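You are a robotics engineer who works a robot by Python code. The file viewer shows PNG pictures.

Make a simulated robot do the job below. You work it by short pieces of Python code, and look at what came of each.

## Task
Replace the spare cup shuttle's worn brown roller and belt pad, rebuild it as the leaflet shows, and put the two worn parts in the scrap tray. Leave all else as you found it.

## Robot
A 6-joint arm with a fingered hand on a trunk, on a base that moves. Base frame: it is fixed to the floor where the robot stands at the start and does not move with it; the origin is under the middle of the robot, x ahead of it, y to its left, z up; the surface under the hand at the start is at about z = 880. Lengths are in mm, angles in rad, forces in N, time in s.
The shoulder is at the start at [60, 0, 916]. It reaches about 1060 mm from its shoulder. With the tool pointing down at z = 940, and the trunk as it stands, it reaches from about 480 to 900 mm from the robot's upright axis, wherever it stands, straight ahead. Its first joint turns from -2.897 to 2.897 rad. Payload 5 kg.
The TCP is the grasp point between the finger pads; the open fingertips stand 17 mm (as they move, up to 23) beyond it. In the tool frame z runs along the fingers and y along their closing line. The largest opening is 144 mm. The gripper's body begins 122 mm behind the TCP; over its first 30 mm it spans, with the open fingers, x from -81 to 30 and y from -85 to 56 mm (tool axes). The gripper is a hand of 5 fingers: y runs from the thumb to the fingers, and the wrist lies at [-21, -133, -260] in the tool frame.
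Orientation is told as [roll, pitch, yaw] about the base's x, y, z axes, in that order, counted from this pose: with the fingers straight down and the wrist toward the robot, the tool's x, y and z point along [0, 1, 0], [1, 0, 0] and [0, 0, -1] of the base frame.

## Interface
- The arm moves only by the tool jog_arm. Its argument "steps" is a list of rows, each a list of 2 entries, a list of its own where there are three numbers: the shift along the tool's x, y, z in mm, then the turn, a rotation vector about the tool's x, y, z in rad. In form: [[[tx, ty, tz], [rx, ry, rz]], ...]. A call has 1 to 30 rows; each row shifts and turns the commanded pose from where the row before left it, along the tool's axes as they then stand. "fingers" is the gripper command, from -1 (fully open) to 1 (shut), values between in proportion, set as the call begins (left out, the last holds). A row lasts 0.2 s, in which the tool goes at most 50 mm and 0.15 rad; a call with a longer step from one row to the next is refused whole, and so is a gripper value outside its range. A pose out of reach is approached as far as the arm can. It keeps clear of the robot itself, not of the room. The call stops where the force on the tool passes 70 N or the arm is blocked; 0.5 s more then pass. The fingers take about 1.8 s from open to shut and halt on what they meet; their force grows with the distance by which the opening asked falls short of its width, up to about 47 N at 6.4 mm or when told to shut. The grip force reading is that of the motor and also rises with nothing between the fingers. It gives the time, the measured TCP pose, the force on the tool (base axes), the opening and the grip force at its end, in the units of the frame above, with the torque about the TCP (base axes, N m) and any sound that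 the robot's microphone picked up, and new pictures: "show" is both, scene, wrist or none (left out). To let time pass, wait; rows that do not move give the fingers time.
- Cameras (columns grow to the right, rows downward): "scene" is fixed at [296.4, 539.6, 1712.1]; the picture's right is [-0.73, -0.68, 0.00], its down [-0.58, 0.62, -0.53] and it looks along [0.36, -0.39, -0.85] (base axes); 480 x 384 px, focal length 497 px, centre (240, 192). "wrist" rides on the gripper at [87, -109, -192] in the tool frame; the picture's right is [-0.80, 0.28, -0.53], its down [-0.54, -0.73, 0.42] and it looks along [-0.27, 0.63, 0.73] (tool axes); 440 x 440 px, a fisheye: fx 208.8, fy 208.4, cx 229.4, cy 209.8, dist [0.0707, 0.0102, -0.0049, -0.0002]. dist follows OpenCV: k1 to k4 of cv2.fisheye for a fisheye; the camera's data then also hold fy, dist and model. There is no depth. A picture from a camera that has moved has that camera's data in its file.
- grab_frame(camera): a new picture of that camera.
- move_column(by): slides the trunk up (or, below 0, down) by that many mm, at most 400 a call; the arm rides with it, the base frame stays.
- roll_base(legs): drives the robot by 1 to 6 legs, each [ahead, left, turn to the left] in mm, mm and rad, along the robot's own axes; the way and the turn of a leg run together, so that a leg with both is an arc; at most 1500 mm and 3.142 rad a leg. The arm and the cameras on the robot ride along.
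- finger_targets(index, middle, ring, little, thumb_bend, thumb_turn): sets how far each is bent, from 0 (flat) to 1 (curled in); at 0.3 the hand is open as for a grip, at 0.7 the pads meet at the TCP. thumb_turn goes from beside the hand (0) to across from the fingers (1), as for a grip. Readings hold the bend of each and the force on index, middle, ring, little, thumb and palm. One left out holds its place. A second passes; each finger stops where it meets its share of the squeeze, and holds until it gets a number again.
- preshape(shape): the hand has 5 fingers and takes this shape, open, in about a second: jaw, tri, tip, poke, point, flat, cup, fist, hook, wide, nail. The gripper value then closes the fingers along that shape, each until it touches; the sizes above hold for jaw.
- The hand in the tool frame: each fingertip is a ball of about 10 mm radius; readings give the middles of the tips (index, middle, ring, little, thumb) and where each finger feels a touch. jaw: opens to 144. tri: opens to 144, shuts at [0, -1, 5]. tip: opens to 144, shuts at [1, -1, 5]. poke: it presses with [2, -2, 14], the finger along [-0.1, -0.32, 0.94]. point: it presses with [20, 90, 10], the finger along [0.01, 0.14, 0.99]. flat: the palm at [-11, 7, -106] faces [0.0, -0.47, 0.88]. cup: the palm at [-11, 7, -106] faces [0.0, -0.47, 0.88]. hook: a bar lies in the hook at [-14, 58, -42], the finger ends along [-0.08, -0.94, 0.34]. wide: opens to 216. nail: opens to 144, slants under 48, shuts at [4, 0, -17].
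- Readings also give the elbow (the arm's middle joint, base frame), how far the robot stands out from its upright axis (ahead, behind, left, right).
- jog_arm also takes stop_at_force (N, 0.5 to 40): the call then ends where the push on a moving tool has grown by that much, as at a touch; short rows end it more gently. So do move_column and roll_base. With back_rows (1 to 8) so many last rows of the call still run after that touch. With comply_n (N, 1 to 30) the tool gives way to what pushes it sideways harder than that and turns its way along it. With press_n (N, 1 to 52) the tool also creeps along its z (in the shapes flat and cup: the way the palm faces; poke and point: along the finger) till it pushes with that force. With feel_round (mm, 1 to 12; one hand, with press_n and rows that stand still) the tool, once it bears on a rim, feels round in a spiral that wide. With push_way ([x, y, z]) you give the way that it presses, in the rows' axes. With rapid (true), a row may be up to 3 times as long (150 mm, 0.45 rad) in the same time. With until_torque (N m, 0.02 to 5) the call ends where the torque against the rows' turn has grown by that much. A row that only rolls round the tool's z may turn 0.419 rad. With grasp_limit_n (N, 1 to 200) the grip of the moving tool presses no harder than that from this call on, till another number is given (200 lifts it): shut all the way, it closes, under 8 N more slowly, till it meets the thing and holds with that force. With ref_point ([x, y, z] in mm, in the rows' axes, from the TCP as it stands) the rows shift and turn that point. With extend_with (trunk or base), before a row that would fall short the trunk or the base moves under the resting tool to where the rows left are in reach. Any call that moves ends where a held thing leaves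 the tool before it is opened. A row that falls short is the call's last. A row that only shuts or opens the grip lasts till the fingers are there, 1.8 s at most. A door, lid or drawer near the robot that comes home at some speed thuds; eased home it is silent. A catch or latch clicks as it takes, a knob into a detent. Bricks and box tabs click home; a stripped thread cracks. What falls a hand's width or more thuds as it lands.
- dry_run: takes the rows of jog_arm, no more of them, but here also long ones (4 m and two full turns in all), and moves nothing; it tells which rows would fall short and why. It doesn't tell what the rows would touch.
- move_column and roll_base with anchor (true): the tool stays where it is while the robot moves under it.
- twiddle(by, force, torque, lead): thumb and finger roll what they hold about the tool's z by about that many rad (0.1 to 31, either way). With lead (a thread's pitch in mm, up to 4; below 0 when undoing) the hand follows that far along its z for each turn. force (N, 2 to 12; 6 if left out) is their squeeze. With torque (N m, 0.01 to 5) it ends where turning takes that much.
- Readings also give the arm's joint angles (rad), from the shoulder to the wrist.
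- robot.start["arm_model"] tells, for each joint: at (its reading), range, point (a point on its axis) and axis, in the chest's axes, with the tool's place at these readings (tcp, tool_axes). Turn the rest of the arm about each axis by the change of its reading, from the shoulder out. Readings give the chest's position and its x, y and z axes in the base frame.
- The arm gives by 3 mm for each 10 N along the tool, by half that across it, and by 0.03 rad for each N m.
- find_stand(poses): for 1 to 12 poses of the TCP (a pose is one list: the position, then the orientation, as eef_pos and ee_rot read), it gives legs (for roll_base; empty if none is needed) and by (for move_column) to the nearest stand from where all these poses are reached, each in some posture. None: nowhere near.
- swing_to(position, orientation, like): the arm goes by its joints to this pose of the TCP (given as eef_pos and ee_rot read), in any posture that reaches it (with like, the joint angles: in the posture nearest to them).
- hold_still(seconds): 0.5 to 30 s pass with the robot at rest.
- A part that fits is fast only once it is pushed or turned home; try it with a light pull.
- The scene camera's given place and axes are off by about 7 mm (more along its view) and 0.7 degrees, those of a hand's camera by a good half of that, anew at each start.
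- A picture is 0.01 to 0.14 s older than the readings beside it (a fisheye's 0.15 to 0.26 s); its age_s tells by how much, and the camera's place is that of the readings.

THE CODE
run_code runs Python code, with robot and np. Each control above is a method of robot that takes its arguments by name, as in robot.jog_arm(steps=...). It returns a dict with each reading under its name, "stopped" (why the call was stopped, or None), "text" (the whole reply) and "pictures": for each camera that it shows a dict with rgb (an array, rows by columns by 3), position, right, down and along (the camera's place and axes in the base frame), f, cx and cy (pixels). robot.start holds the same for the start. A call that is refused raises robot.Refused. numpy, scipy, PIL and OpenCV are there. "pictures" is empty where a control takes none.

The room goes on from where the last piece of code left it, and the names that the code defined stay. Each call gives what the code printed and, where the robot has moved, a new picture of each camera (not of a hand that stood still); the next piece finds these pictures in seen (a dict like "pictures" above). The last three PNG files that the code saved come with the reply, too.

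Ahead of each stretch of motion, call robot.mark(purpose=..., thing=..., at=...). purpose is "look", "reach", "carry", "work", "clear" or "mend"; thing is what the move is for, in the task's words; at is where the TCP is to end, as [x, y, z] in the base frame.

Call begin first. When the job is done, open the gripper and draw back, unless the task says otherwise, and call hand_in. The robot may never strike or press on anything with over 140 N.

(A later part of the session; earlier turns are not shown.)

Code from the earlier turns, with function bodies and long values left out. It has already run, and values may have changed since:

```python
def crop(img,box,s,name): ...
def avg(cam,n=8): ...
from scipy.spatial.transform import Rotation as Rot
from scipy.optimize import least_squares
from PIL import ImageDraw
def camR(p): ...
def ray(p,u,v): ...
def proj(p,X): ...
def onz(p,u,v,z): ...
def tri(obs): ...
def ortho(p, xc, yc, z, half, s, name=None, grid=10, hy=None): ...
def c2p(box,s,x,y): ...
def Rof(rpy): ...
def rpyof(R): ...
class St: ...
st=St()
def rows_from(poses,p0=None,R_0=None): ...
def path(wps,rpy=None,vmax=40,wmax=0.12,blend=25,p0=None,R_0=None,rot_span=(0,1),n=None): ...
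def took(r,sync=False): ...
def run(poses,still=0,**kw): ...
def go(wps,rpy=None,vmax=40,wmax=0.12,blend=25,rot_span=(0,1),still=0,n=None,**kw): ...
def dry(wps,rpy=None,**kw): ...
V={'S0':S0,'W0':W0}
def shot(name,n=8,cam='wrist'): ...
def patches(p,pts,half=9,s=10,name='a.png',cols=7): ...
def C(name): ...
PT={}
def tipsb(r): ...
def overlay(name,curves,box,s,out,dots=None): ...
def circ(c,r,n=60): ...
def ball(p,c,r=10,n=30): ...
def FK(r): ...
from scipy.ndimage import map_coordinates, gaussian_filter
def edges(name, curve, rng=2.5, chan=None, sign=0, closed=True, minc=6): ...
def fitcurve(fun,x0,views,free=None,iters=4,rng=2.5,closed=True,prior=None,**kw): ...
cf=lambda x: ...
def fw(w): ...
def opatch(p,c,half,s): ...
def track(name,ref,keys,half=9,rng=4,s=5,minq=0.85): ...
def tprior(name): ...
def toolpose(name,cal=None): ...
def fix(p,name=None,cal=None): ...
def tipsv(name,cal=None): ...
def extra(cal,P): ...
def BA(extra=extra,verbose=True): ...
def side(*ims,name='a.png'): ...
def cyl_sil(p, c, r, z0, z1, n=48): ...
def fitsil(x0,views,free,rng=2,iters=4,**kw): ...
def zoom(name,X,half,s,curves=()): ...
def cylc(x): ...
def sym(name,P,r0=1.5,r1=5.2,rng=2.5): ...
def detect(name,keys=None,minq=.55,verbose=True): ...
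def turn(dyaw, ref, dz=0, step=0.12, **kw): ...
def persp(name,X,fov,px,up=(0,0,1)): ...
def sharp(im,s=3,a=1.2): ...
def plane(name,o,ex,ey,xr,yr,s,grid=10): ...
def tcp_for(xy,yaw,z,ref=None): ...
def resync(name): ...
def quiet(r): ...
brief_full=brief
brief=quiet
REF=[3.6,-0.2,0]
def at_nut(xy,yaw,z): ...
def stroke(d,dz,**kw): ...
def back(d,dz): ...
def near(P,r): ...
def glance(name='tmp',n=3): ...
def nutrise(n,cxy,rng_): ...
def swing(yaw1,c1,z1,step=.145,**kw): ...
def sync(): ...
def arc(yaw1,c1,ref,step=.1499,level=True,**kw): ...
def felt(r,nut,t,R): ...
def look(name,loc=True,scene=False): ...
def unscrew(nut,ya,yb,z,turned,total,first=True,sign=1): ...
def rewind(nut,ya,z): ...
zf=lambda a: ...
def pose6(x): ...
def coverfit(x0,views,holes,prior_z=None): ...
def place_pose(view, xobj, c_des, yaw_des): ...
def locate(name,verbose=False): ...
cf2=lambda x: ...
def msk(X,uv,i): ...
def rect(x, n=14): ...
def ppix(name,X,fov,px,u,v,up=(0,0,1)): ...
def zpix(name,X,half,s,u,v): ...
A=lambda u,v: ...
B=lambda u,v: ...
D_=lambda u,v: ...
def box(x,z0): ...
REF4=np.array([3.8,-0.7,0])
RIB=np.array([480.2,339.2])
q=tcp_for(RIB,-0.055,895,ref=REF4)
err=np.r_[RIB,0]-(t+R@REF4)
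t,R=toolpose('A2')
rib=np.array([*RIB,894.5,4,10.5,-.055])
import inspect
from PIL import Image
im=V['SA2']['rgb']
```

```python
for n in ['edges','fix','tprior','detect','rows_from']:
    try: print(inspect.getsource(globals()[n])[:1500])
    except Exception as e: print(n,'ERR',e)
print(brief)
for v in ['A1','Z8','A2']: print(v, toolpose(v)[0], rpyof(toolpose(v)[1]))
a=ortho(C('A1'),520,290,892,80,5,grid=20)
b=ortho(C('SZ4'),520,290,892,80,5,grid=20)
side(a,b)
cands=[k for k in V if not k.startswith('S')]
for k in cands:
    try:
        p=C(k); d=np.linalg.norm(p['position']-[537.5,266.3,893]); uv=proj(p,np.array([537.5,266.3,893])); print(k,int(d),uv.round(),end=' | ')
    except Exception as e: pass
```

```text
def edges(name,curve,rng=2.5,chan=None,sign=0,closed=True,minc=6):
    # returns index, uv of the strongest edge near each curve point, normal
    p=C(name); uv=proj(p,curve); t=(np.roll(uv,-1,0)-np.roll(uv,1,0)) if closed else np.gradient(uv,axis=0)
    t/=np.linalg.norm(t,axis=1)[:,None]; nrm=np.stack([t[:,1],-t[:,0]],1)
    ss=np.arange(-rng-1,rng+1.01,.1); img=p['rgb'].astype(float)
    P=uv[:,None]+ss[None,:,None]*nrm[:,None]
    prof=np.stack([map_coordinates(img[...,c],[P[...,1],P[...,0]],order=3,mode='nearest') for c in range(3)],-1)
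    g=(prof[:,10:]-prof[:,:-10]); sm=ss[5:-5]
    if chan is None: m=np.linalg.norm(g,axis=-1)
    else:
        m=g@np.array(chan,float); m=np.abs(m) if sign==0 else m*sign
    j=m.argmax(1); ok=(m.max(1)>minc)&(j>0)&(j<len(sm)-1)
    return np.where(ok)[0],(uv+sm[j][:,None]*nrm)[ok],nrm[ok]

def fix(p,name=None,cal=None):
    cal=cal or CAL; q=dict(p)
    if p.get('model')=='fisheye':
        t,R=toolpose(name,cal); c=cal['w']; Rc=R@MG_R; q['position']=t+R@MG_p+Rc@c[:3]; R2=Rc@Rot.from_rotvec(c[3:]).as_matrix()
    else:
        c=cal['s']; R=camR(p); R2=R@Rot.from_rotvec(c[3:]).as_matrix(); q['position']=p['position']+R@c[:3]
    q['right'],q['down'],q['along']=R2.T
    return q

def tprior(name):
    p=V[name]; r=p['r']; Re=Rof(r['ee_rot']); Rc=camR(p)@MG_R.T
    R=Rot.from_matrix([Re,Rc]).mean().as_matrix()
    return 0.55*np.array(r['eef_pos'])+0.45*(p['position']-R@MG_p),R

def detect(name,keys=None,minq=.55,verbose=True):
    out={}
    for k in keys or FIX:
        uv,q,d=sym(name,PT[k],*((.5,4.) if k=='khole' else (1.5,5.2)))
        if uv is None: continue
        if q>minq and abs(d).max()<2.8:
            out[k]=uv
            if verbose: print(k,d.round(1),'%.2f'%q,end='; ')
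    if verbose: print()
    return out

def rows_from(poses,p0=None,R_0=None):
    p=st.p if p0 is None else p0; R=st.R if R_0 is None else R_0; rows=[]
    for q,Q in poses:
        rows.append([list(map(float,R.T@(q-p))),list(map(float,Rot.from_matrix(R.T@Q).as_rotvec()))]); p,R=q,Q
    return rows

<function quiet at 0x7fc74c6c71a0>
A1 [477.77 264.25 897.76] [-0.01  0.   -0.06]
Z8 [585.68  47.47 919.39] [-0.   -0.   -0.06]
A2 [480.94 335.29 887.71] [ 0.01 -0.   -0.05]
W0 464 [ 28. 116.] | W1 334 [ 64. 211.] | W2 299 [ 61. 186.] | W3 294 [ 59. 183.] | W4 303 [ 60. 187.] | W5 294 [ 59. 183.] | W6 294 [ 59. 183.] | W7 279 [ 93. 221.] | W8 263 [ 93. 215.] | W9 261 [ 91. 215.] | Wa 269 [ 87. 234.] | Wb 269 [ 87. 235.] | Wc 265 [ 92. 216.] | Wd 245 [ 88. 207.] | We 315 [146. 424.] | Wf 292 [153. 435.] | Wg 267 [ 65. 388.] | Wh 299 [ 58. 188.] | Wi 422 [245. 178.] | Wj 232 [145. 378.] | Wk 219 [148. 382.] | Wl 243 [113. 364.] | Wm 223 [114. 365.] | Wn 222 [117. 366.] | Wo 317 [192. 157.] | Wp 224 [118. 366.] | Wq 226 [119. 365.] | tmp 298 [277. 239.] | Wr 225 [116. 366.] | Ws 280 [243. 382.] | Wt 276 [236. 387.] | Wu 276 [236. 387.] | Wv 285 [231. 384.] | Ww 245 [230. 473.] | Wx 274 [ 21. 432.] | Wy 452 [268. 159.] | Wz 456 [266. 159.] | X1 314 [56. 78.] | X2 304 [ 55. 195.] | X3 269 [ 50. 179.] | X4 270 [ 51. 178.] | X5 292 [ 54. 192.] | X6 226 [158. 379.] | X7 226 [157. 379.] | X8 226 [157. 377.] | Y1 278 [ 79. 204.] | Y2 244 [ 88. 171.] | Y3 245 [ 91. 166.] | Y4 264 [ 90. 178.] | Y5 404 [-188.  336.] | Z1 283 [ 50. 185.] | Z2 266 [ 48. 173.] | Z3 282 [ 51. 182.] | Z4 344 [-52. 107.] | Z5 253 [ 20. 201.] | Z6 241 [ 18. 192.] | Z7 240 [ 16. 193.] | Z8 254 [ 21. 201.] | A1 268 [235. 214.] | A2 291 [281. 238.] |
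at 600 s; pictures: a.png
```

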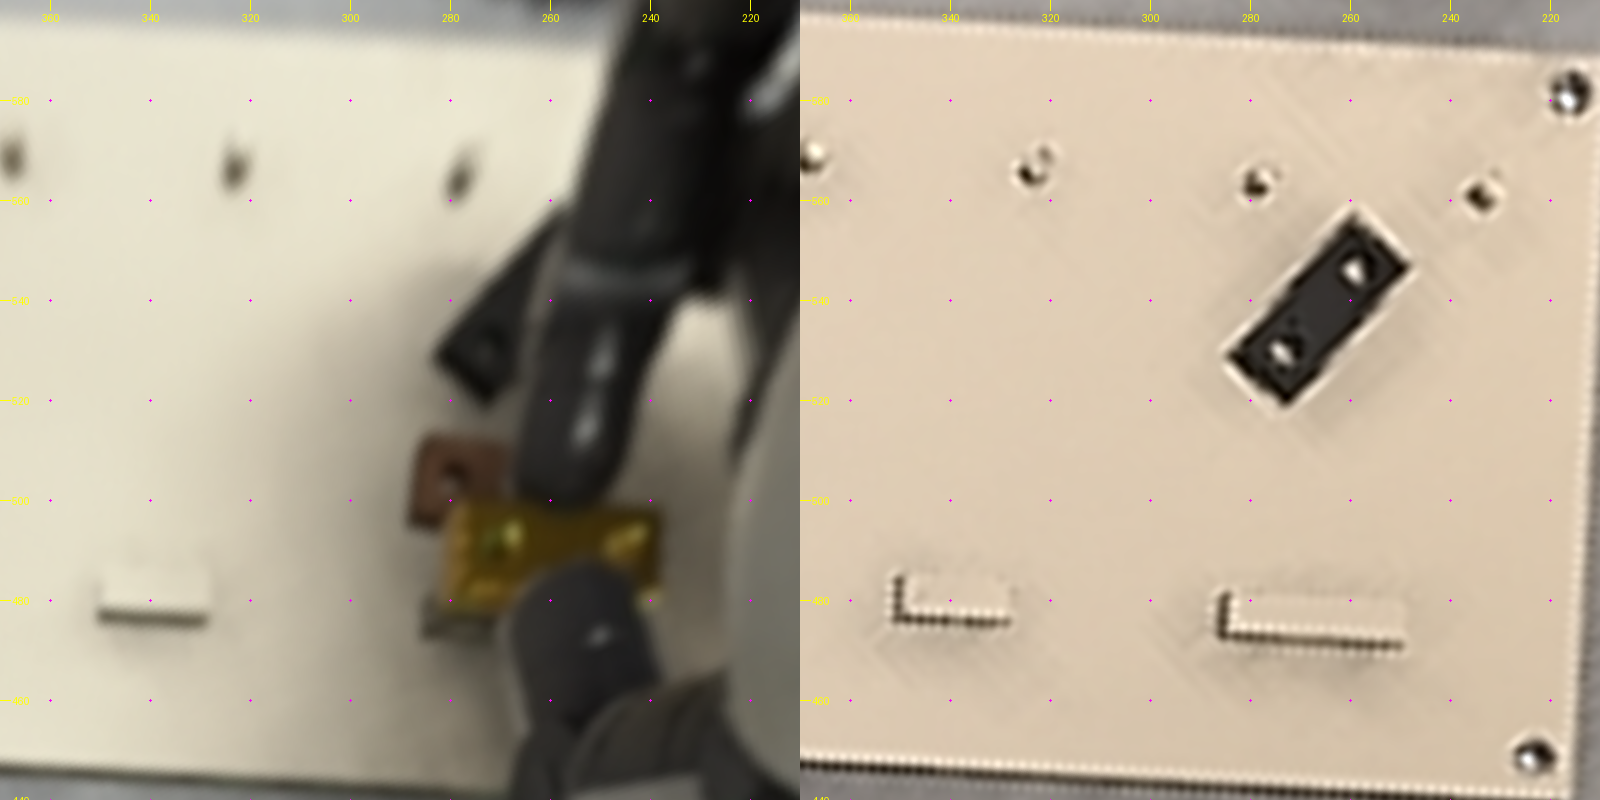

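```python
ims=[]
for v,P in [('A1',[562.5,279,892]),('A1',[565,323,892]),('Wy',[562.5,279,892]),('Ws',[562.5,279,892]),('SZ4',[562.5,279,892])]:
    P=np.array(P,float)
    ims.append(zoom(v,P,14,11,[np.array([[P[0],P[1],z] for z in (889.7,892.7,895.7,898.7,901.7)])]))
side(*ims,name='a.png')
x0=[537.5,266.3,893.7,7.5,18,0.85]
ims=[]
for v in ['SZ4','SY5','Wy','Ws','Wi','X5']:
    ims.append(zoom(v,np.array(x0[:3]),22,6,[rect(x0)]))
side(*ims,name='b.png')
```

```text
at 600 s; pictures: a.png, b.png
```

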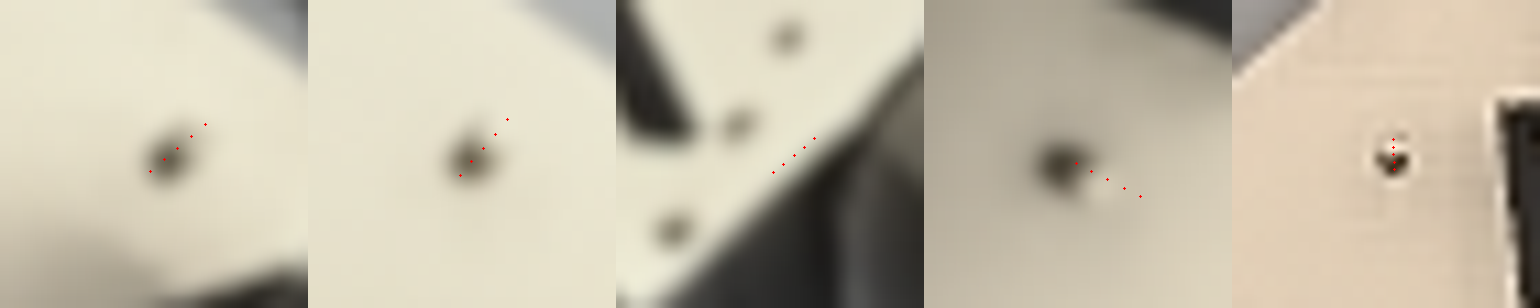

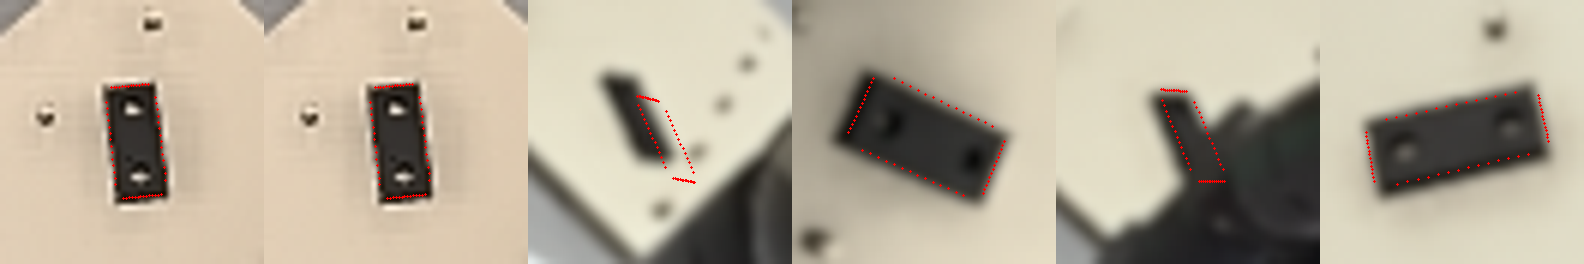

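```python
def boxpts(x):
    # x: cx,cy,cz(mid),roll,pitch,yaw,hx,hy,hz ; corners
    c,R=pose6(x); S=np.array([[i,j,k] for i in(-1,1) for j in(-1,1) for k in(-1,1)])*x[6:9]; return c+S@R.T
def boxsil(p,x,hull=None,m=10):
    P=boxpts(x)
    if hull is None:
        from scipy.spatial import ConvexHull
        hull=ConvexHull(proj(p,P)).vertices
    out=[]
    for a,b in zip(hull,np.roll(hull,-1)):
        d=np.abs(np.array([(a>>2)&1,(a>>1)&1,a&1])-np.array([(b>>2)&1,(b>>1)&1,b&1])); L=float((d*2*np.array(BOXL)).sum())
        n=max(1,int(L/1.5))
        for t in (np.arange(n)+.5)/n: out.append(P[a]+(P[b]-P[a])*t)
    return np.array(out),hull
def fitbox(x0,views,free,rng=2,iters=4,**kw):
    global BOXL
    x=np.array(x0,float); BOXL=x[6:9].copy()
    for it in range(iters):
        E=[]
        for v in views:
            p=C(v); cv,h=boxsil(p,x); i,uv,n=edges(v,cv,rng,**kw)
            if isinstance(views,dict) and views[v] is not None:
                k=views[v](cv[i]); i,uv,n=i[k],uv[k],n[k]
            E.append((p,h,i,uv,n))
        def res(y):
            z=x.copy(); z[free]=y
            return np.concatenate([((proj(p,boxsil(p,z,h)[0][i])-uv)*n).sum(1) for p,h,i,uv,n in E])
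        s=least_squares(res,x[free],loss='cauchy',f_scale=.3,x_scale=np.array([1,1,1,.02,.02,.02,1,1,1])[free]); x[free]=s.x
    print('box',x[:3].round(2),(x[3:6]).round(3),x[6:].round(2),[len(e[2]) for e in E],'mad %.2f'%np.median(np.abs(s.fun))); return x
pad=fitbox([537.5,266.3,891.7,0,0,.85,7.5,18,2],['SZ4','Ws','X5','Z1','Z3','Y4','Wt'],[0,1,2,5,6,7,8])
pad2=fitbox([537.5,266.3,891.7,0,0,.85,7.5,18,2],['SZ4','Ws','X5','Z1','Z3','Y4','Wt'],[0,1,5,6,7])
ims=[zoom(v,pad[:3],22,6,[boxsil(C(v),pad)[0]]) for v in ['SZ4','Ws','X5','Z1','Z3','Y4']]
side(*ims)
```

```text
box [537.74 266.68 891.94] [0.   0.   0.86] [ 7.56 17.55  2.62] [72, 72, 72, 72, 72, 72, 72] mad 0.10
box [537.81 266.75 891.7 ] [0.   0.   0.86] [ 7.85 17.65  2.  ] [72, 72, 72, 72, 72, 72, 72] mad 0.10
at 600 s; pictures: a.png
```

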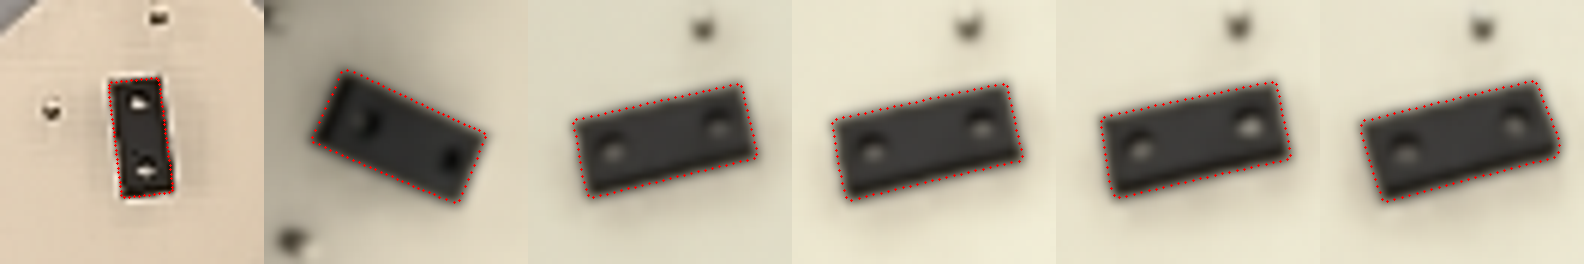

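```python
CLAMP_PARK=(toolpose('A2')[0].copy(),toolpose('A2')[1].copy())
robot.mark(purpose='clear',thing='brass clamp',at=[481,335,906])
r=run([],still=1,fingers=fw(27))
sync()
PADXY=np.array([537.77,266.7]); YP=0.86
q=at_nut(PADXY,YP,897)
robot.mark(purpose='reach',thing='new belt pad',at=list(map(float,at_nut(PADXY,YP,884.4))))
r=go([st.p+[0,0,24],q+[0,0,16],q],rpy=[0,0,YP],vmax=22,blend=12,rot_span=(0.2,0.9),still=2)
look('B1',scene=True); st.yaw=YP
t,R=toolpose('B1'); print('pinch at',t+R@np.array(REF)); print(r['fingertips'])
side(Image.fromarray(V['B1']['rgb']).resize((880,880),Image.LANCZOS),zoom('SB1',np.array([550,280,900.]),70,6.2))
```

```text
t 602 [480.7, 334.8, 887.1] yaw -0.05 F [0.02, 0.14, 0.22] T [0.02, 0.0, -0.02] w 27.1 ff [0.0, 0.0, 0.0] touch []  
t 605 [541.1, 264.6, 896.5] yaw 0.86 F [0.07, -0.22, -0.04] T [0.04, 0.01, 0.01] w 27.1 ff [0.0, 0.0, 0.0] touch []  
B1 6 tool [540.98 264.32 897.05] [  1.79   2.91 859.71] corr [-0.09 -0.52  0.2 ] maxres 1.34 cmd [540.63 264.5  897.  ]
pinch at [538.12 266.52 897.05]
[[3.5, 23.2, -15.6], [-12.1, -4.4, -66.2], [-34.7, -9.6, -79.3], [-51.1, -12.2, -88.1], [2.9, -24.6, -19.1]]
at 605 s; pictures: scene, wrist, a.png
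```

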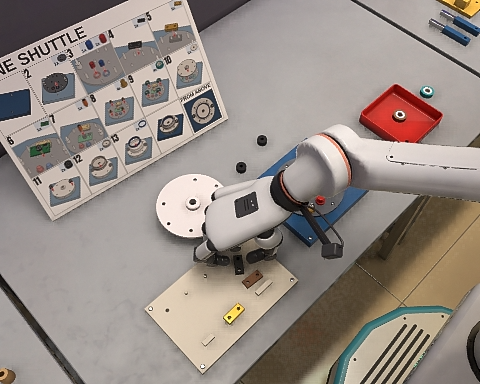

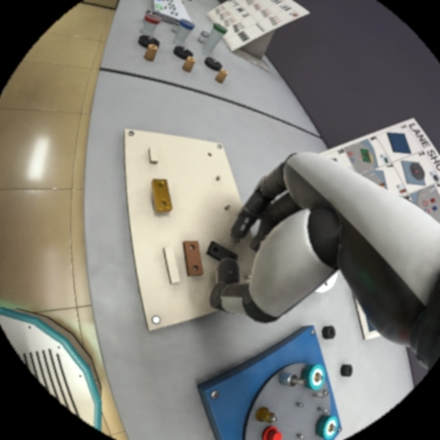

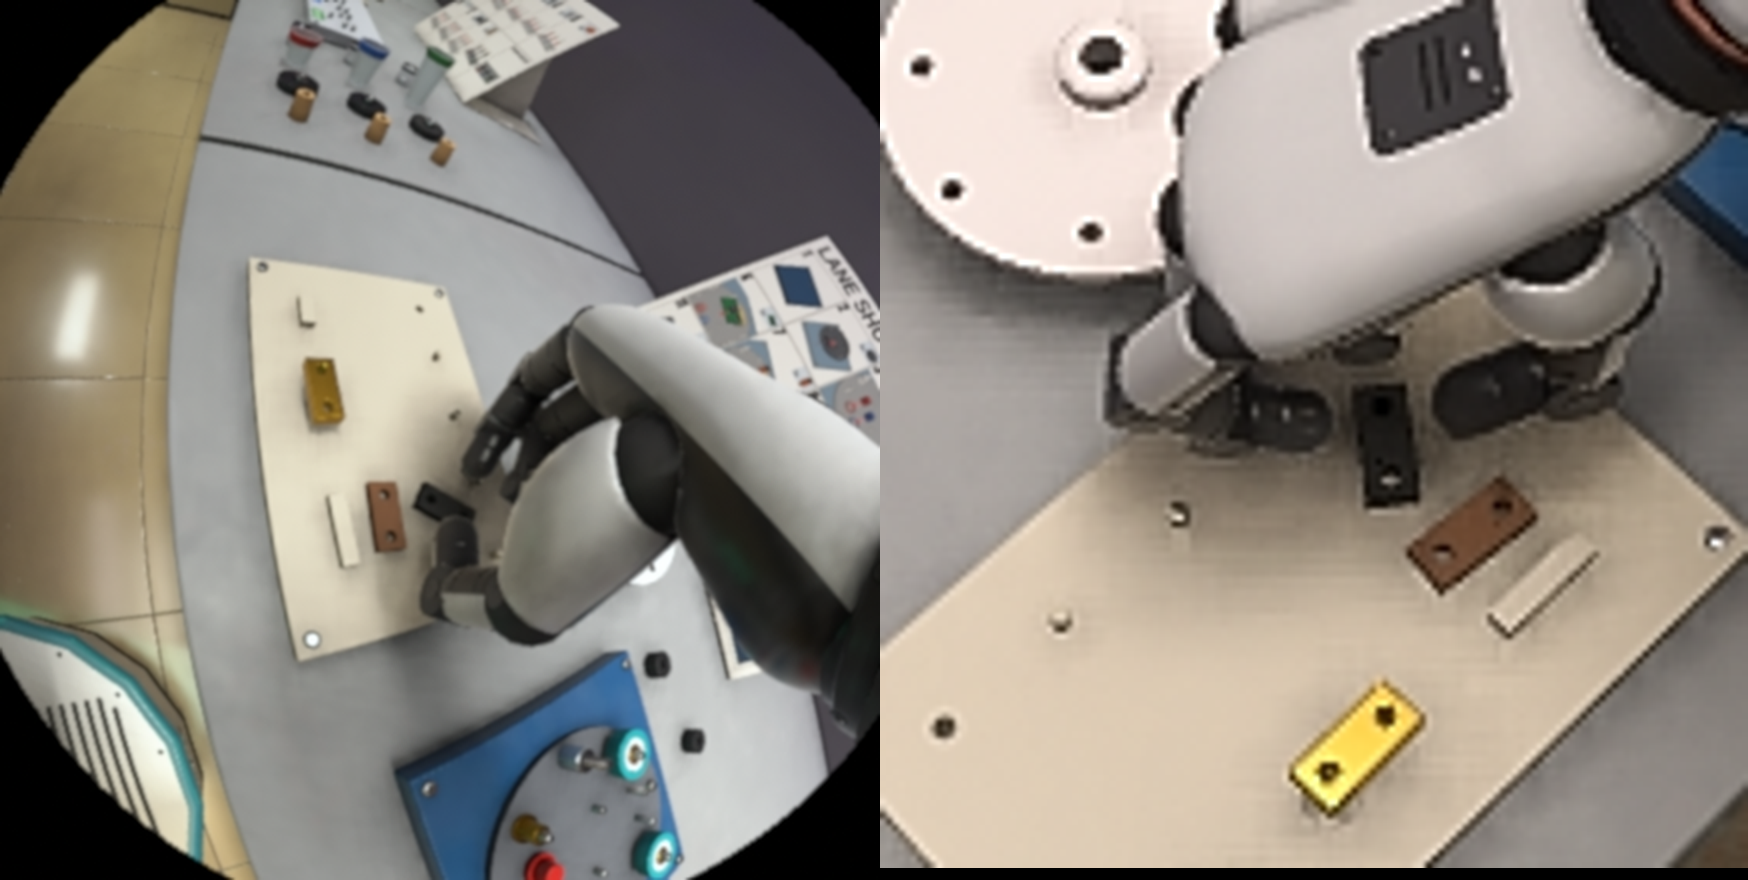

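```python
sync()
q=at_nut(PADXY,YP,886.2)
r=go([q],rpy=[0,0,YP],n=3)
robot.mark(purpose='reach',thing='new belt pad',at=list(map(float,at_nut(PADXY,YP,884.4))))
r=run([],still=3,press_n=3)
print(r['text'][-300:])
look('B2'); t,R=toolpose('B2'); print('pinch at',t+R@np.array(REF)); print(r['fingertips'],r['touch'])
side(zoom('B2',np.r_[PADXY,892],50,8,[boxsil(C('B2'),pad)[0]]))
```

```text
t 606 [539.7, 264.4, 887.0] yaw 0.86 F [0.9, 0.3, 0.0] T [-0.02, 0.0, -0.01] w 27.1 ff [0.1, 0.1, 0.1] touch []  
t 606 [539.9, 264.8, 883.7] yaw 0.86 F [0.26, -0.3, 0.07] T [0.03, -0.01, -0.03] w 27.3 ff [1.8, 0.0, 0.0] touch [[9.0, 17.3, -6.2]]  
]
joints allow a turn about the tool's z of: [0.175, -1.571]
trunk travel left (down, up): [-325.0, 265.0]
robot x, y, heading: [-0.4, 2.9, -0.001]
stands out: [629.0, 319.0, 336.0, 319.0]
chest position: [1.0, 0.7, 916.4]
chest axes: [[1.0, 0.0, -0.0006], [0.0, 1.0, -0.0009], [0.0006, 0.0009, 1.0]]
B2 6 tool [540.54 264.78 883.28] [  1.14   1.93 860.13] corr [ 0.25 -0.73 -0.04] maxres 0.93 cmd [539.9 264.8 883.7]
pinch at [537.68 266.98 883.28]
[[3.5, 23.2, -15.6], [-12.1, -4.4, -66.2], [-34.7, -9.6, -79.3], [-51.1, -12.2, -88.1], [2.9, -24.6, -19.1]] [[9.0, 17.3, -6.2], None, None, None, None]
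at 606 s; pictures: scene, wrist, a.png
```

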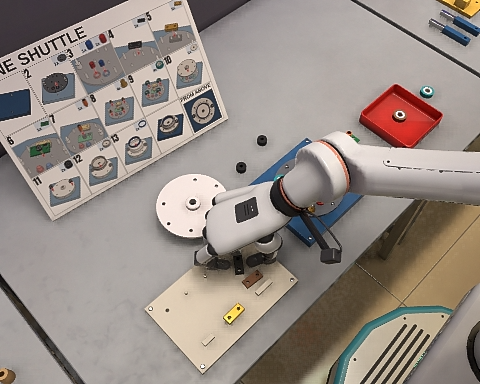

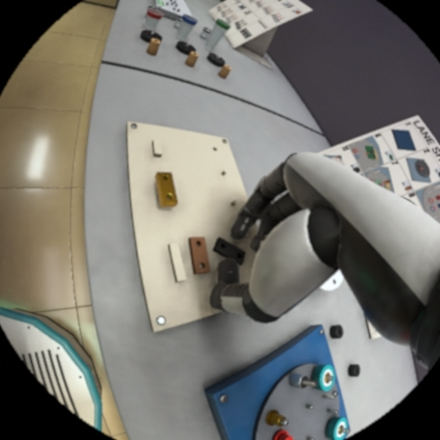

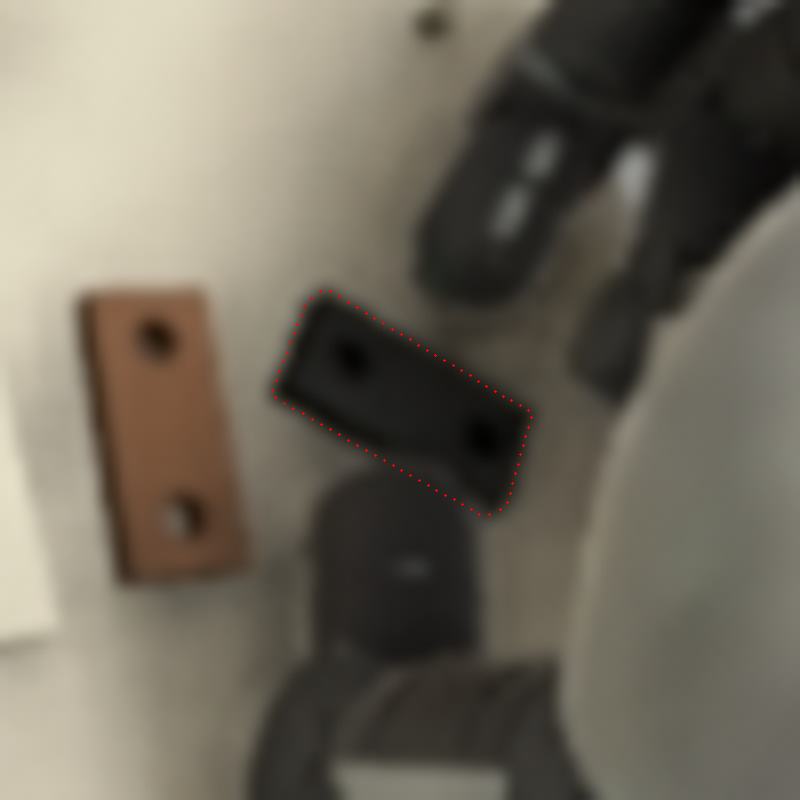

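```python
r=run([],still=3,fingers=1,grasp_limit_n=5,press_n=3)
look('B3'); t,R=toolpose('B3'); print('pinch at',t+R@np.array(REF)); print(r['fingertips'],r['touch'])
side(zoom('B3',np.r_[PADXY,892],50,8,[boxsil(C('B3'),pad)[0]]))
```

```text
t 608 [539.9, 264.7, 884.0] yaw 0.86 F [0.02, 0.95, 2.76] T [-0.03, -0.01, -0.04] w 9.3 ff [5.4, 0.1, 4.2] touch [[2.9, 7.0, -9.5], [2.3, -9.2, -10.1]]  
B3 6 tool [540.65 264.75 883.2 ] [  2.49   2.4  859.82] corr [ 0.39 -0.68 -0.39] maxres 0.73 cmd [539.9 264.7 884. ]
pinch at [537.8  266.95 883.21]
[[5.2, 13.6, -16.3], [-11.7, -6.0, -76.4], [-35.4, -8.7, -86.7], [-50.9, -11.0, -95.1], [2.6, -18.2, -17.1]] [[2.9, 7.0, -9.5], None, None, None, [2.3, -9.2, -10.1]]
at 608 s; pictures: scene, wrist, a.png
```

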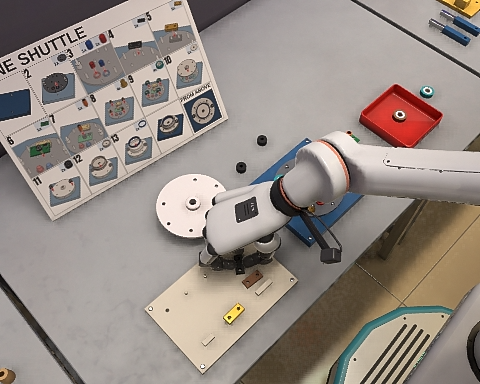

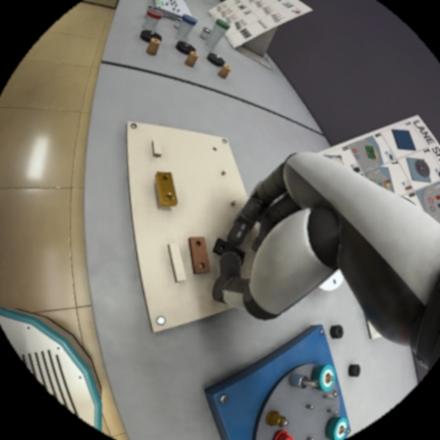

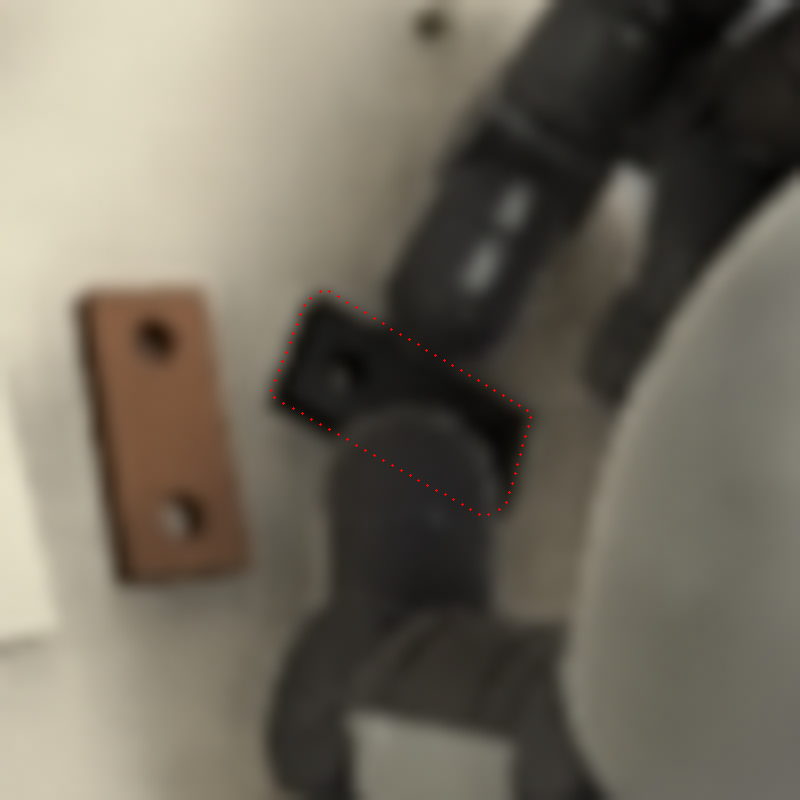

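```python
sync()
PADC=np.array([585.65,51.8]); YC=-0.062
REFP=np.array([3.4,-1.1,0])
qh=tcp_for(PADC,YC,918,ref=REFP)
robot.mark(purpose='carry',thing='new belt pad',at=list(map(float,tcp_for(PADC,YC,900.5,ref=REFP))))
r=run([(st.p+[0,0,8*i],st.R) for i in (1,2,3)])
ok=r['touch'][0] and r['touch'][4] and 6<r['gripper_width']<14 and not r['stopped']
if ok:
    r=go([np.r_[st.p[:2],950],np.r_[qh[:2],950],qh],rpy=[0,0,YC],vmax=30,blend=25,rot_span=(0.12,0.8),still=2)
look('B4',scene=True); st.yaw=YC; t,R=toolpose('B4'); print('pinch at',t+R@REFP); print(r['fingertips'],r['touch'])
P=t+R@(REFP+[0,0,-8.8])
side(zoom('B4',P,50,8,[np.array([PT['m_pinL'],PT['m_pinR']])]),zoom('SB4',P,40,10,[np.array([PT['m_pinL'],PT['m_pinR']])]))
```

```text
t 609 [541.4, 264.0, 906.9] yaw 0.86 F [0.3, 0.7, 0.3] T [-0.01, -0.02, 0.0] w 8.7 ff [3.5, 0.0, 3.5] touch [[2.3, 6.8, -9.6], [1.1, -8.4, -8.8]]  
t 612 [584.3, 46.9, 917.1] yaw -0.058 F [-0.1, -0.41, -0.77] T [0.05, 0.0, -0.01] w 9.3 ff [4.3, 0.0, 4.3] touch [[-0.8, 6.2, -9.3], [0.5, -10.2, -8.8]]  
B4 4 tool [585.07  47.74 916.66] [  3.44  -4.11 -59.26] corr [-0.24  0.53 -0.51] maxres 0.18 cmd [586.54  48.34 918.  ]
pinch at [584.18  51.2  916.67]
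[[5.0, 12.8, -16.0], [-12.2, -3.4, -80.7], [-36.3, -7.1, -91.4], [-52.6, -9.1, -97.7], [2.8, -17.2, -17.3]] [[-0.8, 6.2, -9.3], None, None, None, [0.5, -10.2, -8.8]]
at 612 s; pictures: scene, wrist, a.png
```

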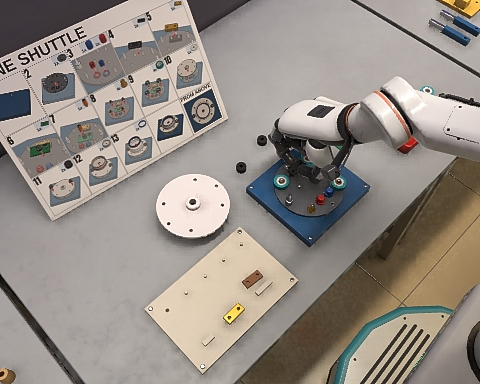

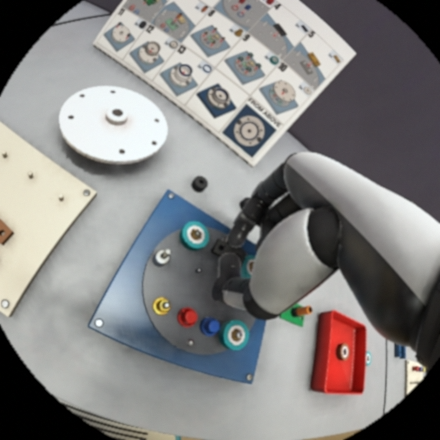

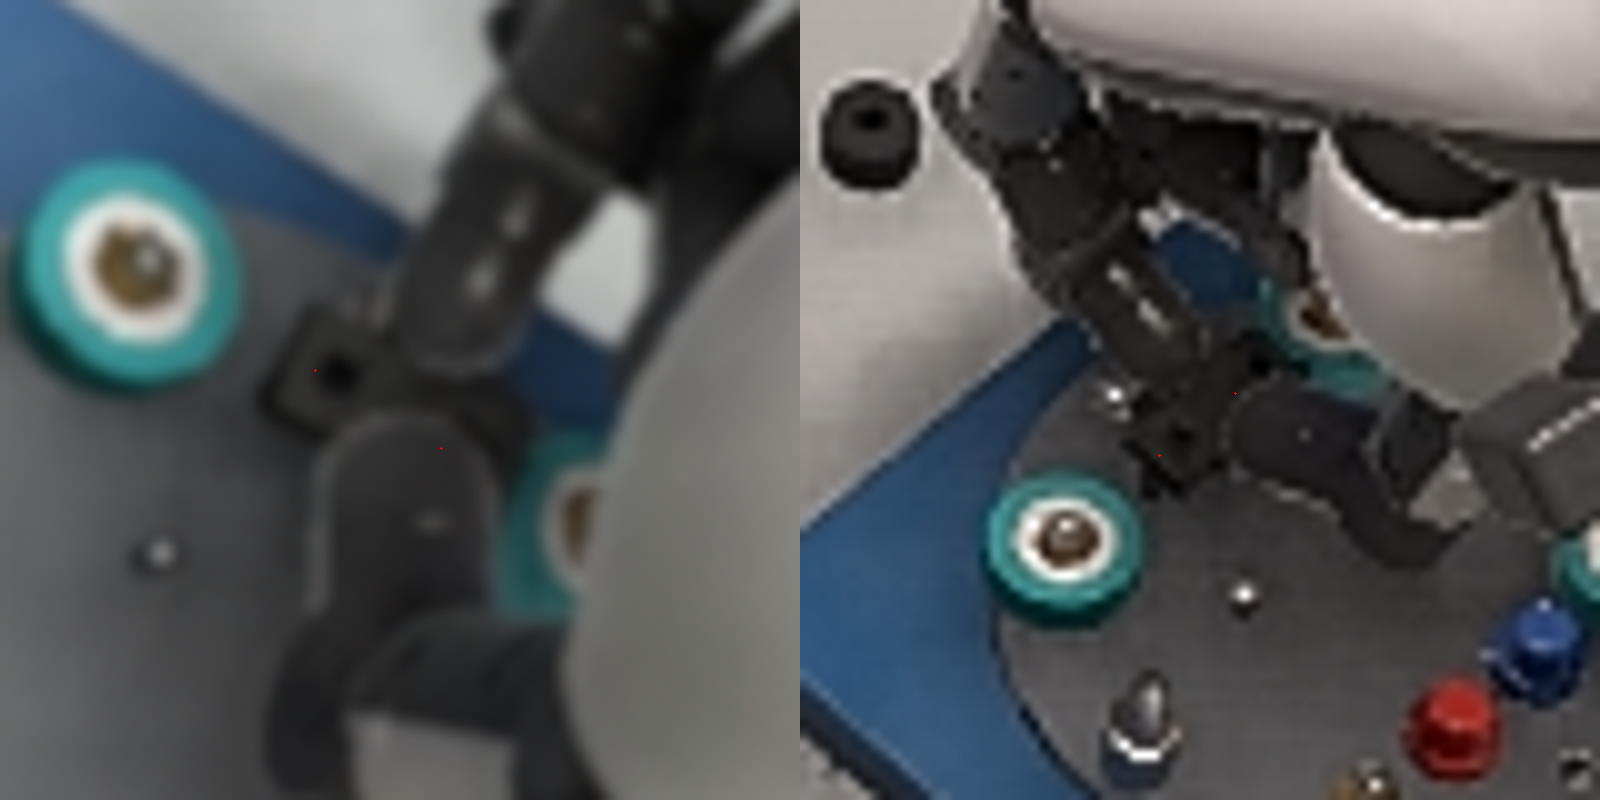

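```python
def bright(im,g=2.4,lo=10):
    x=np.array(im).astype(float); return Image.fromarray(np.clip((x-lo)*g,0,255).astype(np.uint8))
def zb(name,X,half,s,curves=(),g=2.6,lo=10):
    p=C(name); u,v=proj(p,np.array(X,float)); box=(int(u-half),int(v-half),int(u-half)+2*half,int(v-half)+2*half)
    im=Image.fromarray(p['rgb']).crop(box); im=bright(im.resize((int(im.width*s),int(im.height*s)),Image.BICUBIC),g,lo); d=ImageDraw.Draw(im)
    cols=[(255,0,0),(0,255,0),(255,255,0),(255,0,255),(0,255,255),(255,128,0)]
    for i,c in enumerate(curves):
        uv=(proj(p,np.atleast_2d(c))-box[:2]+.5)*s
        for a,b in uv: d.ellipse([a-1.2,b-1.2,a+1.2,b+1.2],fill=cols[i%6])
    return im
def carry_pose(x,v0,v1):
    t0,R0=toolpose(v0); t1,R1=toolpose(v1); c,R=pose6(x); D=R1@R0.T
    y=np.array(x,float); y[:3]=t1+D@(c-t0); y[3:6]=Rot.from_matrix(D@R).as_euler('xyz'); return y
def boxcurves(x,hr=2.6,hs=10.9):
    c,R=pose6(x); top=rect([0,0,x[8],x[6],x[7],0]); bot=rect([0,0,-x[8],x[6],x[7],0])
    return [c+top@R.T,c+bot@R.T,c+np.r_[circ([0,hs,x[8]],hr,14),circ([0,-hs,x[8]],hr,14)]@R.T]
pad3=pad.copy(); pad3[:2]+=-0.9*np.array([np.cos(YP),np.sin(YP)]); pad3[2]=892.2; pad3[8]=2.5; pad3[6]=7.7
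pad4=carry_pose(pad3,'B3','B4'); print(pad4)
side(zb('B3',pad3[:3],26,11,boxcurves(pad3)),zb('B4',pad4[:3],26,11,boxcurves(pad4)),zb('SB4',pad4[:3],16,18,boxcurves(pad4)))
side(zb('B3',pad3[:3],26,11),zb('B4',pad4[:3],26,11),zb('SB4',pad4[:3],16,18),name='b.png')
```

```text
[583.88  51.28 925.65   0.    -0.01  -0.06   7.7   17.55   2.5 ]
at 612 s; pictures: a.png, b.png
```

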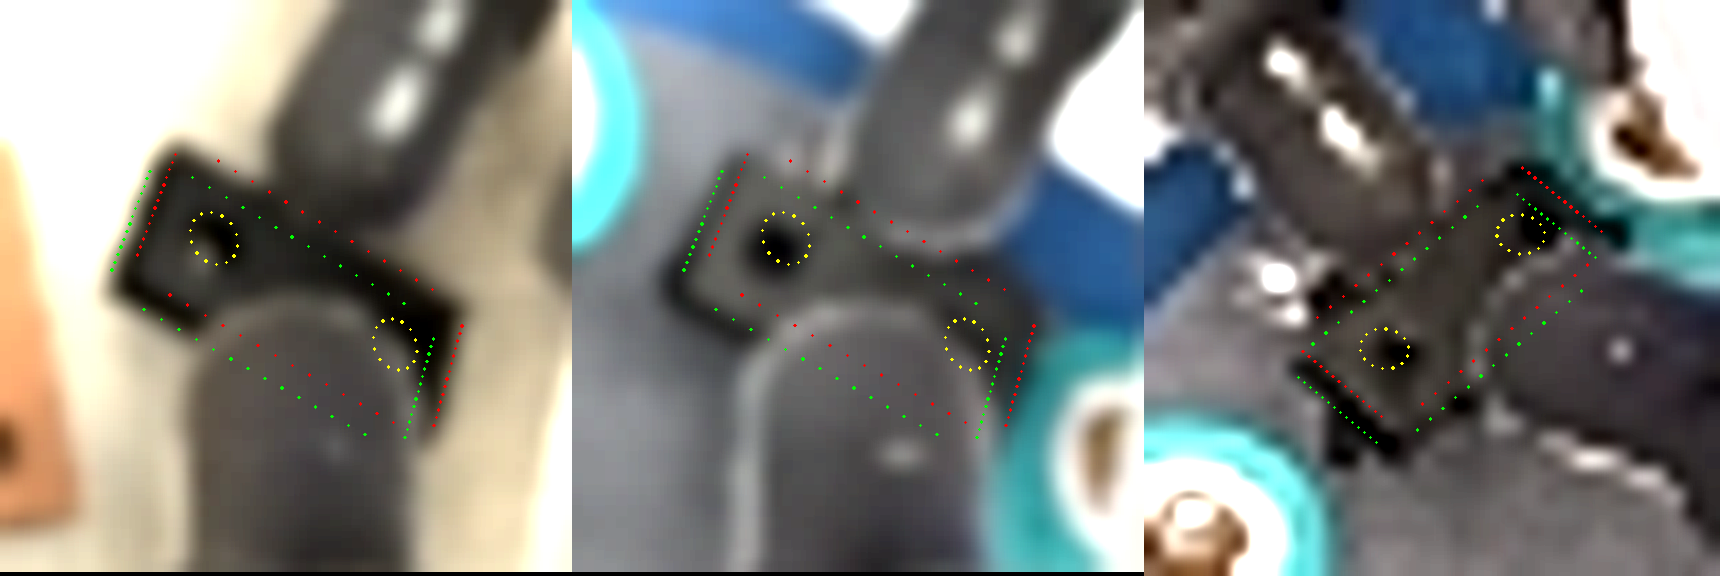

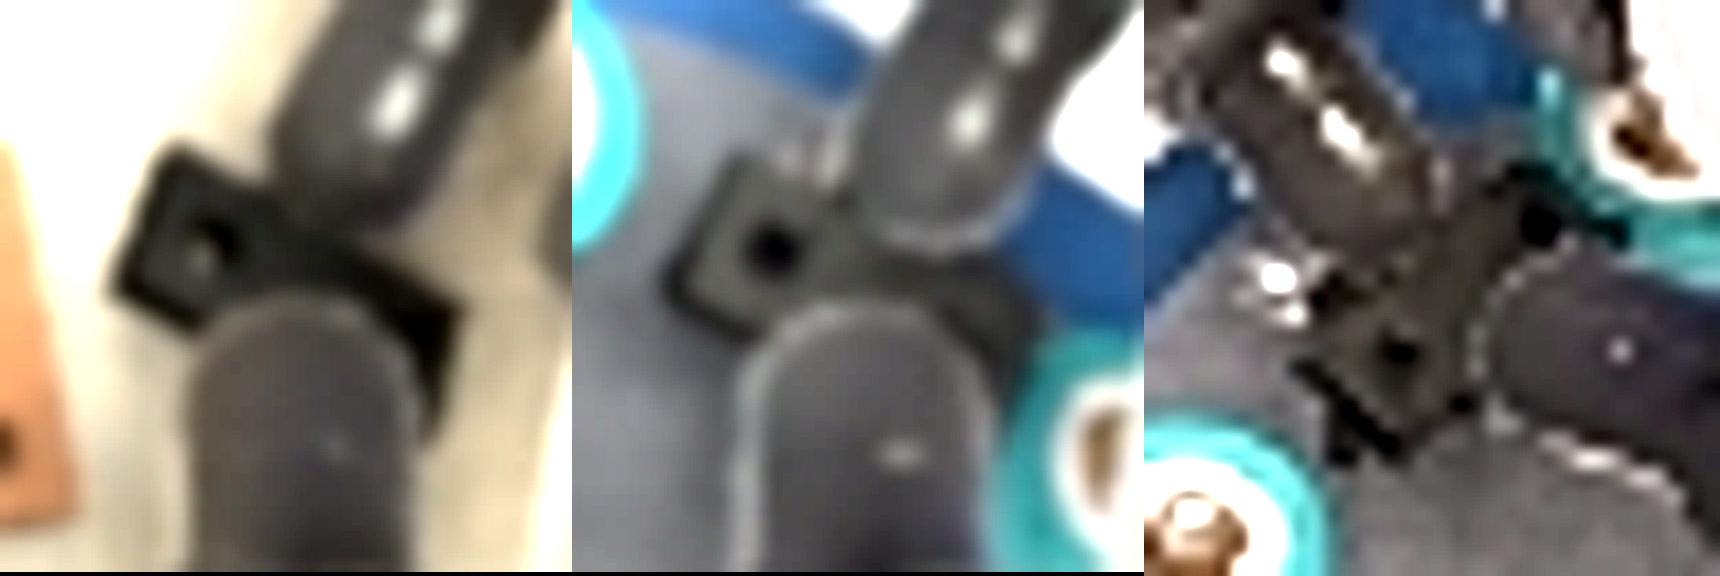

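```python
def blob(name,X,rad=3.0,dark=True,it=4):
    p=C(name); uv=proj(p,np.array(X,float)); g=p['rgb'].astype(np.float32).mean(-1)
    for _ in range(it):
        o=np.round(uv).astype(int); yy,xx=np.mgrid[-4*8:4*8+1,-4*8:4*8+1]/8.
        I=map_coordinates(g,[uv[1]+yy,uv[0]+xx],order=3); m=xx**2+yy**2<rad**2
        ring_=(xx**2+yy**2>(rad*.8)**2)&m; b=np.percentile(I[ring_],35 if dark else 65)
        w=np.clip((b-I) if dark else (I-b),0,None)*m
        uv=uv+[(w*xx).sum()/w.sum(),(w*yy).sum()/w.sum()]
    return uv
c,R=pose6(pad4); hl=c+R@[-1,10.9,2.5]; hr=c+R@[-1,-10.9,2.5]
uL=blob('B4',hl,3.2); sL=blob('SB4',hl,2.0); sR=blob('SB4',hr,2.0)
X,e=tri([(C('B4'),*uL),(C('SB4'),*sL)]); print(X,e)
for z in (927.5,928.15,929):
    print(z,onz(C('B4'),*uL,z),onz(C('SB4'),*sL,z),onz(C('SB4'),*sR,z))
print(PT['m_pinL'],PT['m_pinR'])
# check the same procedure on the pad while on the plate
c,R=pose6(pad); 
for s in (1,-1):
    h=c+R@[0,10.9*s,2.6]; print('plate',h,onz(C('B2'),*blob('B2',h,3.2),h[2]),onz(C('SB1'),*blob('SB1',h,2.0),h[2]))
```

```text
[581.65  63.64 930.34] [array([ 0.16, -0.05]), array([-0.01,  0.09])]
927.5 [583.12  62.56 927.5 ] [582.79  61.77 927.5 ] [582.82  37.46 927.5 ]
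928.15 [582.75  62.84 928.15] [582.56  62.16 928.15] [582.59  37.86 928.15]
929 [582.27  63.21 929.  ] [582.25  62.67 929.  ] [582.28  38.4  929.  ]
[586.45  62.69 919.42] [584.86  40.94 919.01]
plate [529.48 273.8  894.54] [530.05 273.95 894.54] [530.59 271.74 894.54]
plate [545.99 259.57 894.54] [546.54 259.3  894.54] [546.   258.92 894.54]
at 612 s; pictures: none, as the robot has not moved
```

```python
def mask_local(x,f):
    c,R=pose6(x); return lambda P: f((P-c)@R)
m=lambda L:((L[:,1]>9)|((L[:,1]<-10)&(L[:,0]>-1)))
p3=fitbox(pad3,{'B3':mask_local(pad3,m)},[0,1,5],rng=1.5)
x=carry_pose(p3,'B3','B4'); x[2]-=.7; x[0]-=.8
p4=fitbox(x,{'B4':mask_local(x,m)},[0,1,5],rng=1.5,minc=3)
print(carry_pose(p3,'B3','B4'))
side(zb('B3',p3[:3],26,11,boxcurves(p3)),zb('B4',p4[:3],26,11,boxcurves(p4)),zb('SB4',p4[:3],16,18,boxcurves(p4)))
```

```text
box [537.14 265.86 892.2 ] [0.   0.   0.88] [ 7.7  17.55  2.5 ] [35] mad 0.09
box [581.45  52.42 924.95] [ 0.   -0.01 -0.17] [ 7.7  17.55  2.5 ] [26] mad 0.13
[583.77  51.2  925.65   0.    -0.01  -0.04   7.7   17.55   2.5 ]
at 612 s; pictures: a.png
```

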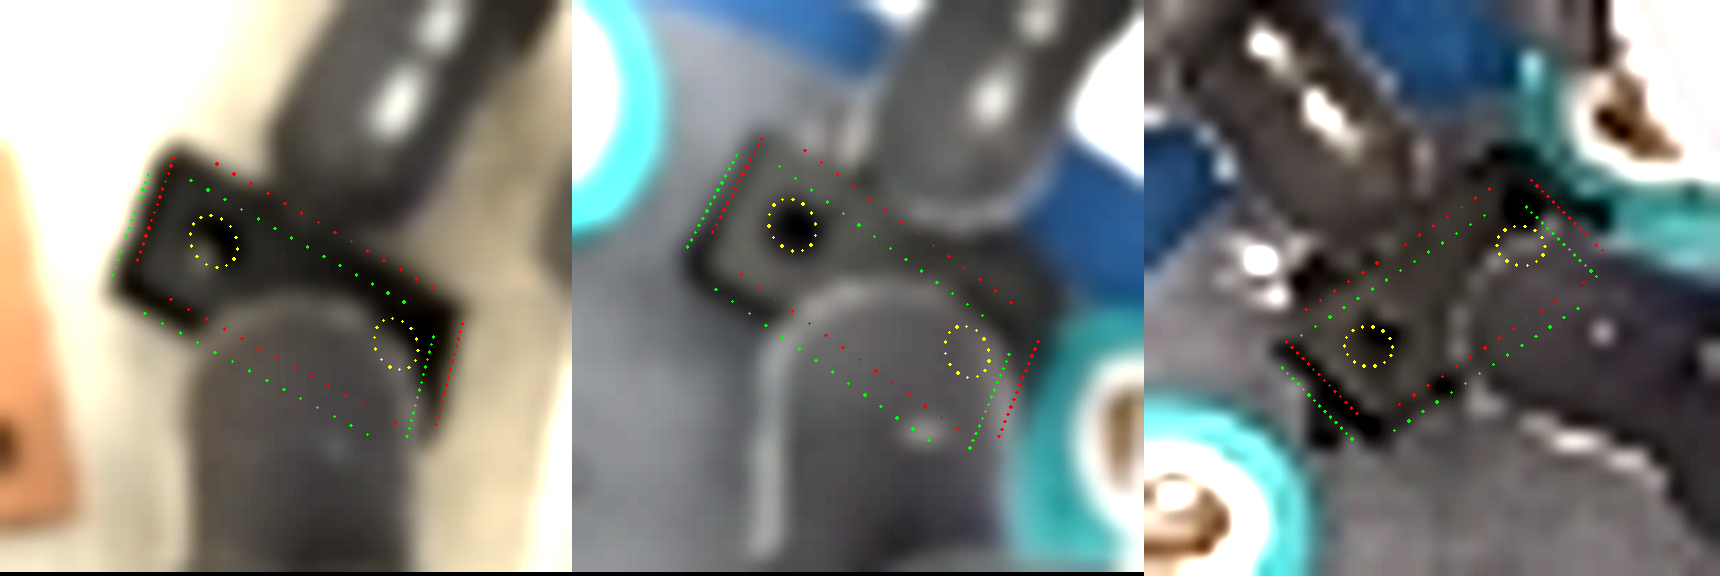

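```python
t,R=sync()
holeL=np.array([583.2,62.3,927.4]); refL=R.T@(holeL-t); print(refL)
yaw=st.yaw-0.05
tgt=np.r_[PT['m_pinL'][:2],925.4]
Rn=Rof([0,0,yaw]); r=go([tgt-Rn@refL],rpy=[0,0,yaw],n=2,still=2)
look('B5',scene=True); t,R=toolpose('B5'); hl=t+R@refL; print('holeL',hl); print(r['fingertips'],r['touch'])
uL=blob('B5',hl,3.2); print(onz(C('B5'),*uL,hl[2]))
hr=hl+[-1.4,-21.8,0]
sL=blob('SB5',hl,2.0); sR=blob('SB5',hr,2.0); print(onz(C('SB5'),*sL,hl[2]),onz(C('SB5'),*sR,hl[2]))
x=np.r_[PADC,hl[2]-2.3,0,0,-.066,7.8,17.8,2.3]
side(zb('B5',x[:3],26,11,boxcurves(x)),zb('SB5',x[:3],16,18,boxcurves(x)),zb('SB5',x[:3],16,18))
```

```text
[ 14.47  -2.67 -10.7 ]
t 613 [588.7, 47.7, 916.2] yaw -0.111 F [-0.61, -0.37, 0.4] T [0.04, -0.01, 0.03] w 9.4 ff [3.7, 0.0, 4.6] touch [[-0.8, 6.0, -9.0], [1.0, -9.8, -8.6]]  
B5 4 tool [588.53  48.14 915.55] [  -3.38    2.89 -111.34] corr [ 0.23  0.39 -0.82] maxres 0.35 cmd [587.52  48.02 914.7 ]
holeL [587.52  62.85 926.21]
[[4.6, 12.5, -17.1], [-12.2, -3.4, -80.7], [-36.3, -7.1, -91.4], [-52.6, -9.1, -97.7], [2.8, -17.2, -17.3]] [[-0.8, 6.0, -9.0], None, None, None, [1.0, -9.8, -8.6]]
[587.45  62.29 926.21]
[586.76  62.01 926.21] [586.16  38.65 926.21]
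at 613 s; pictures: scene, wrist, a.png
```

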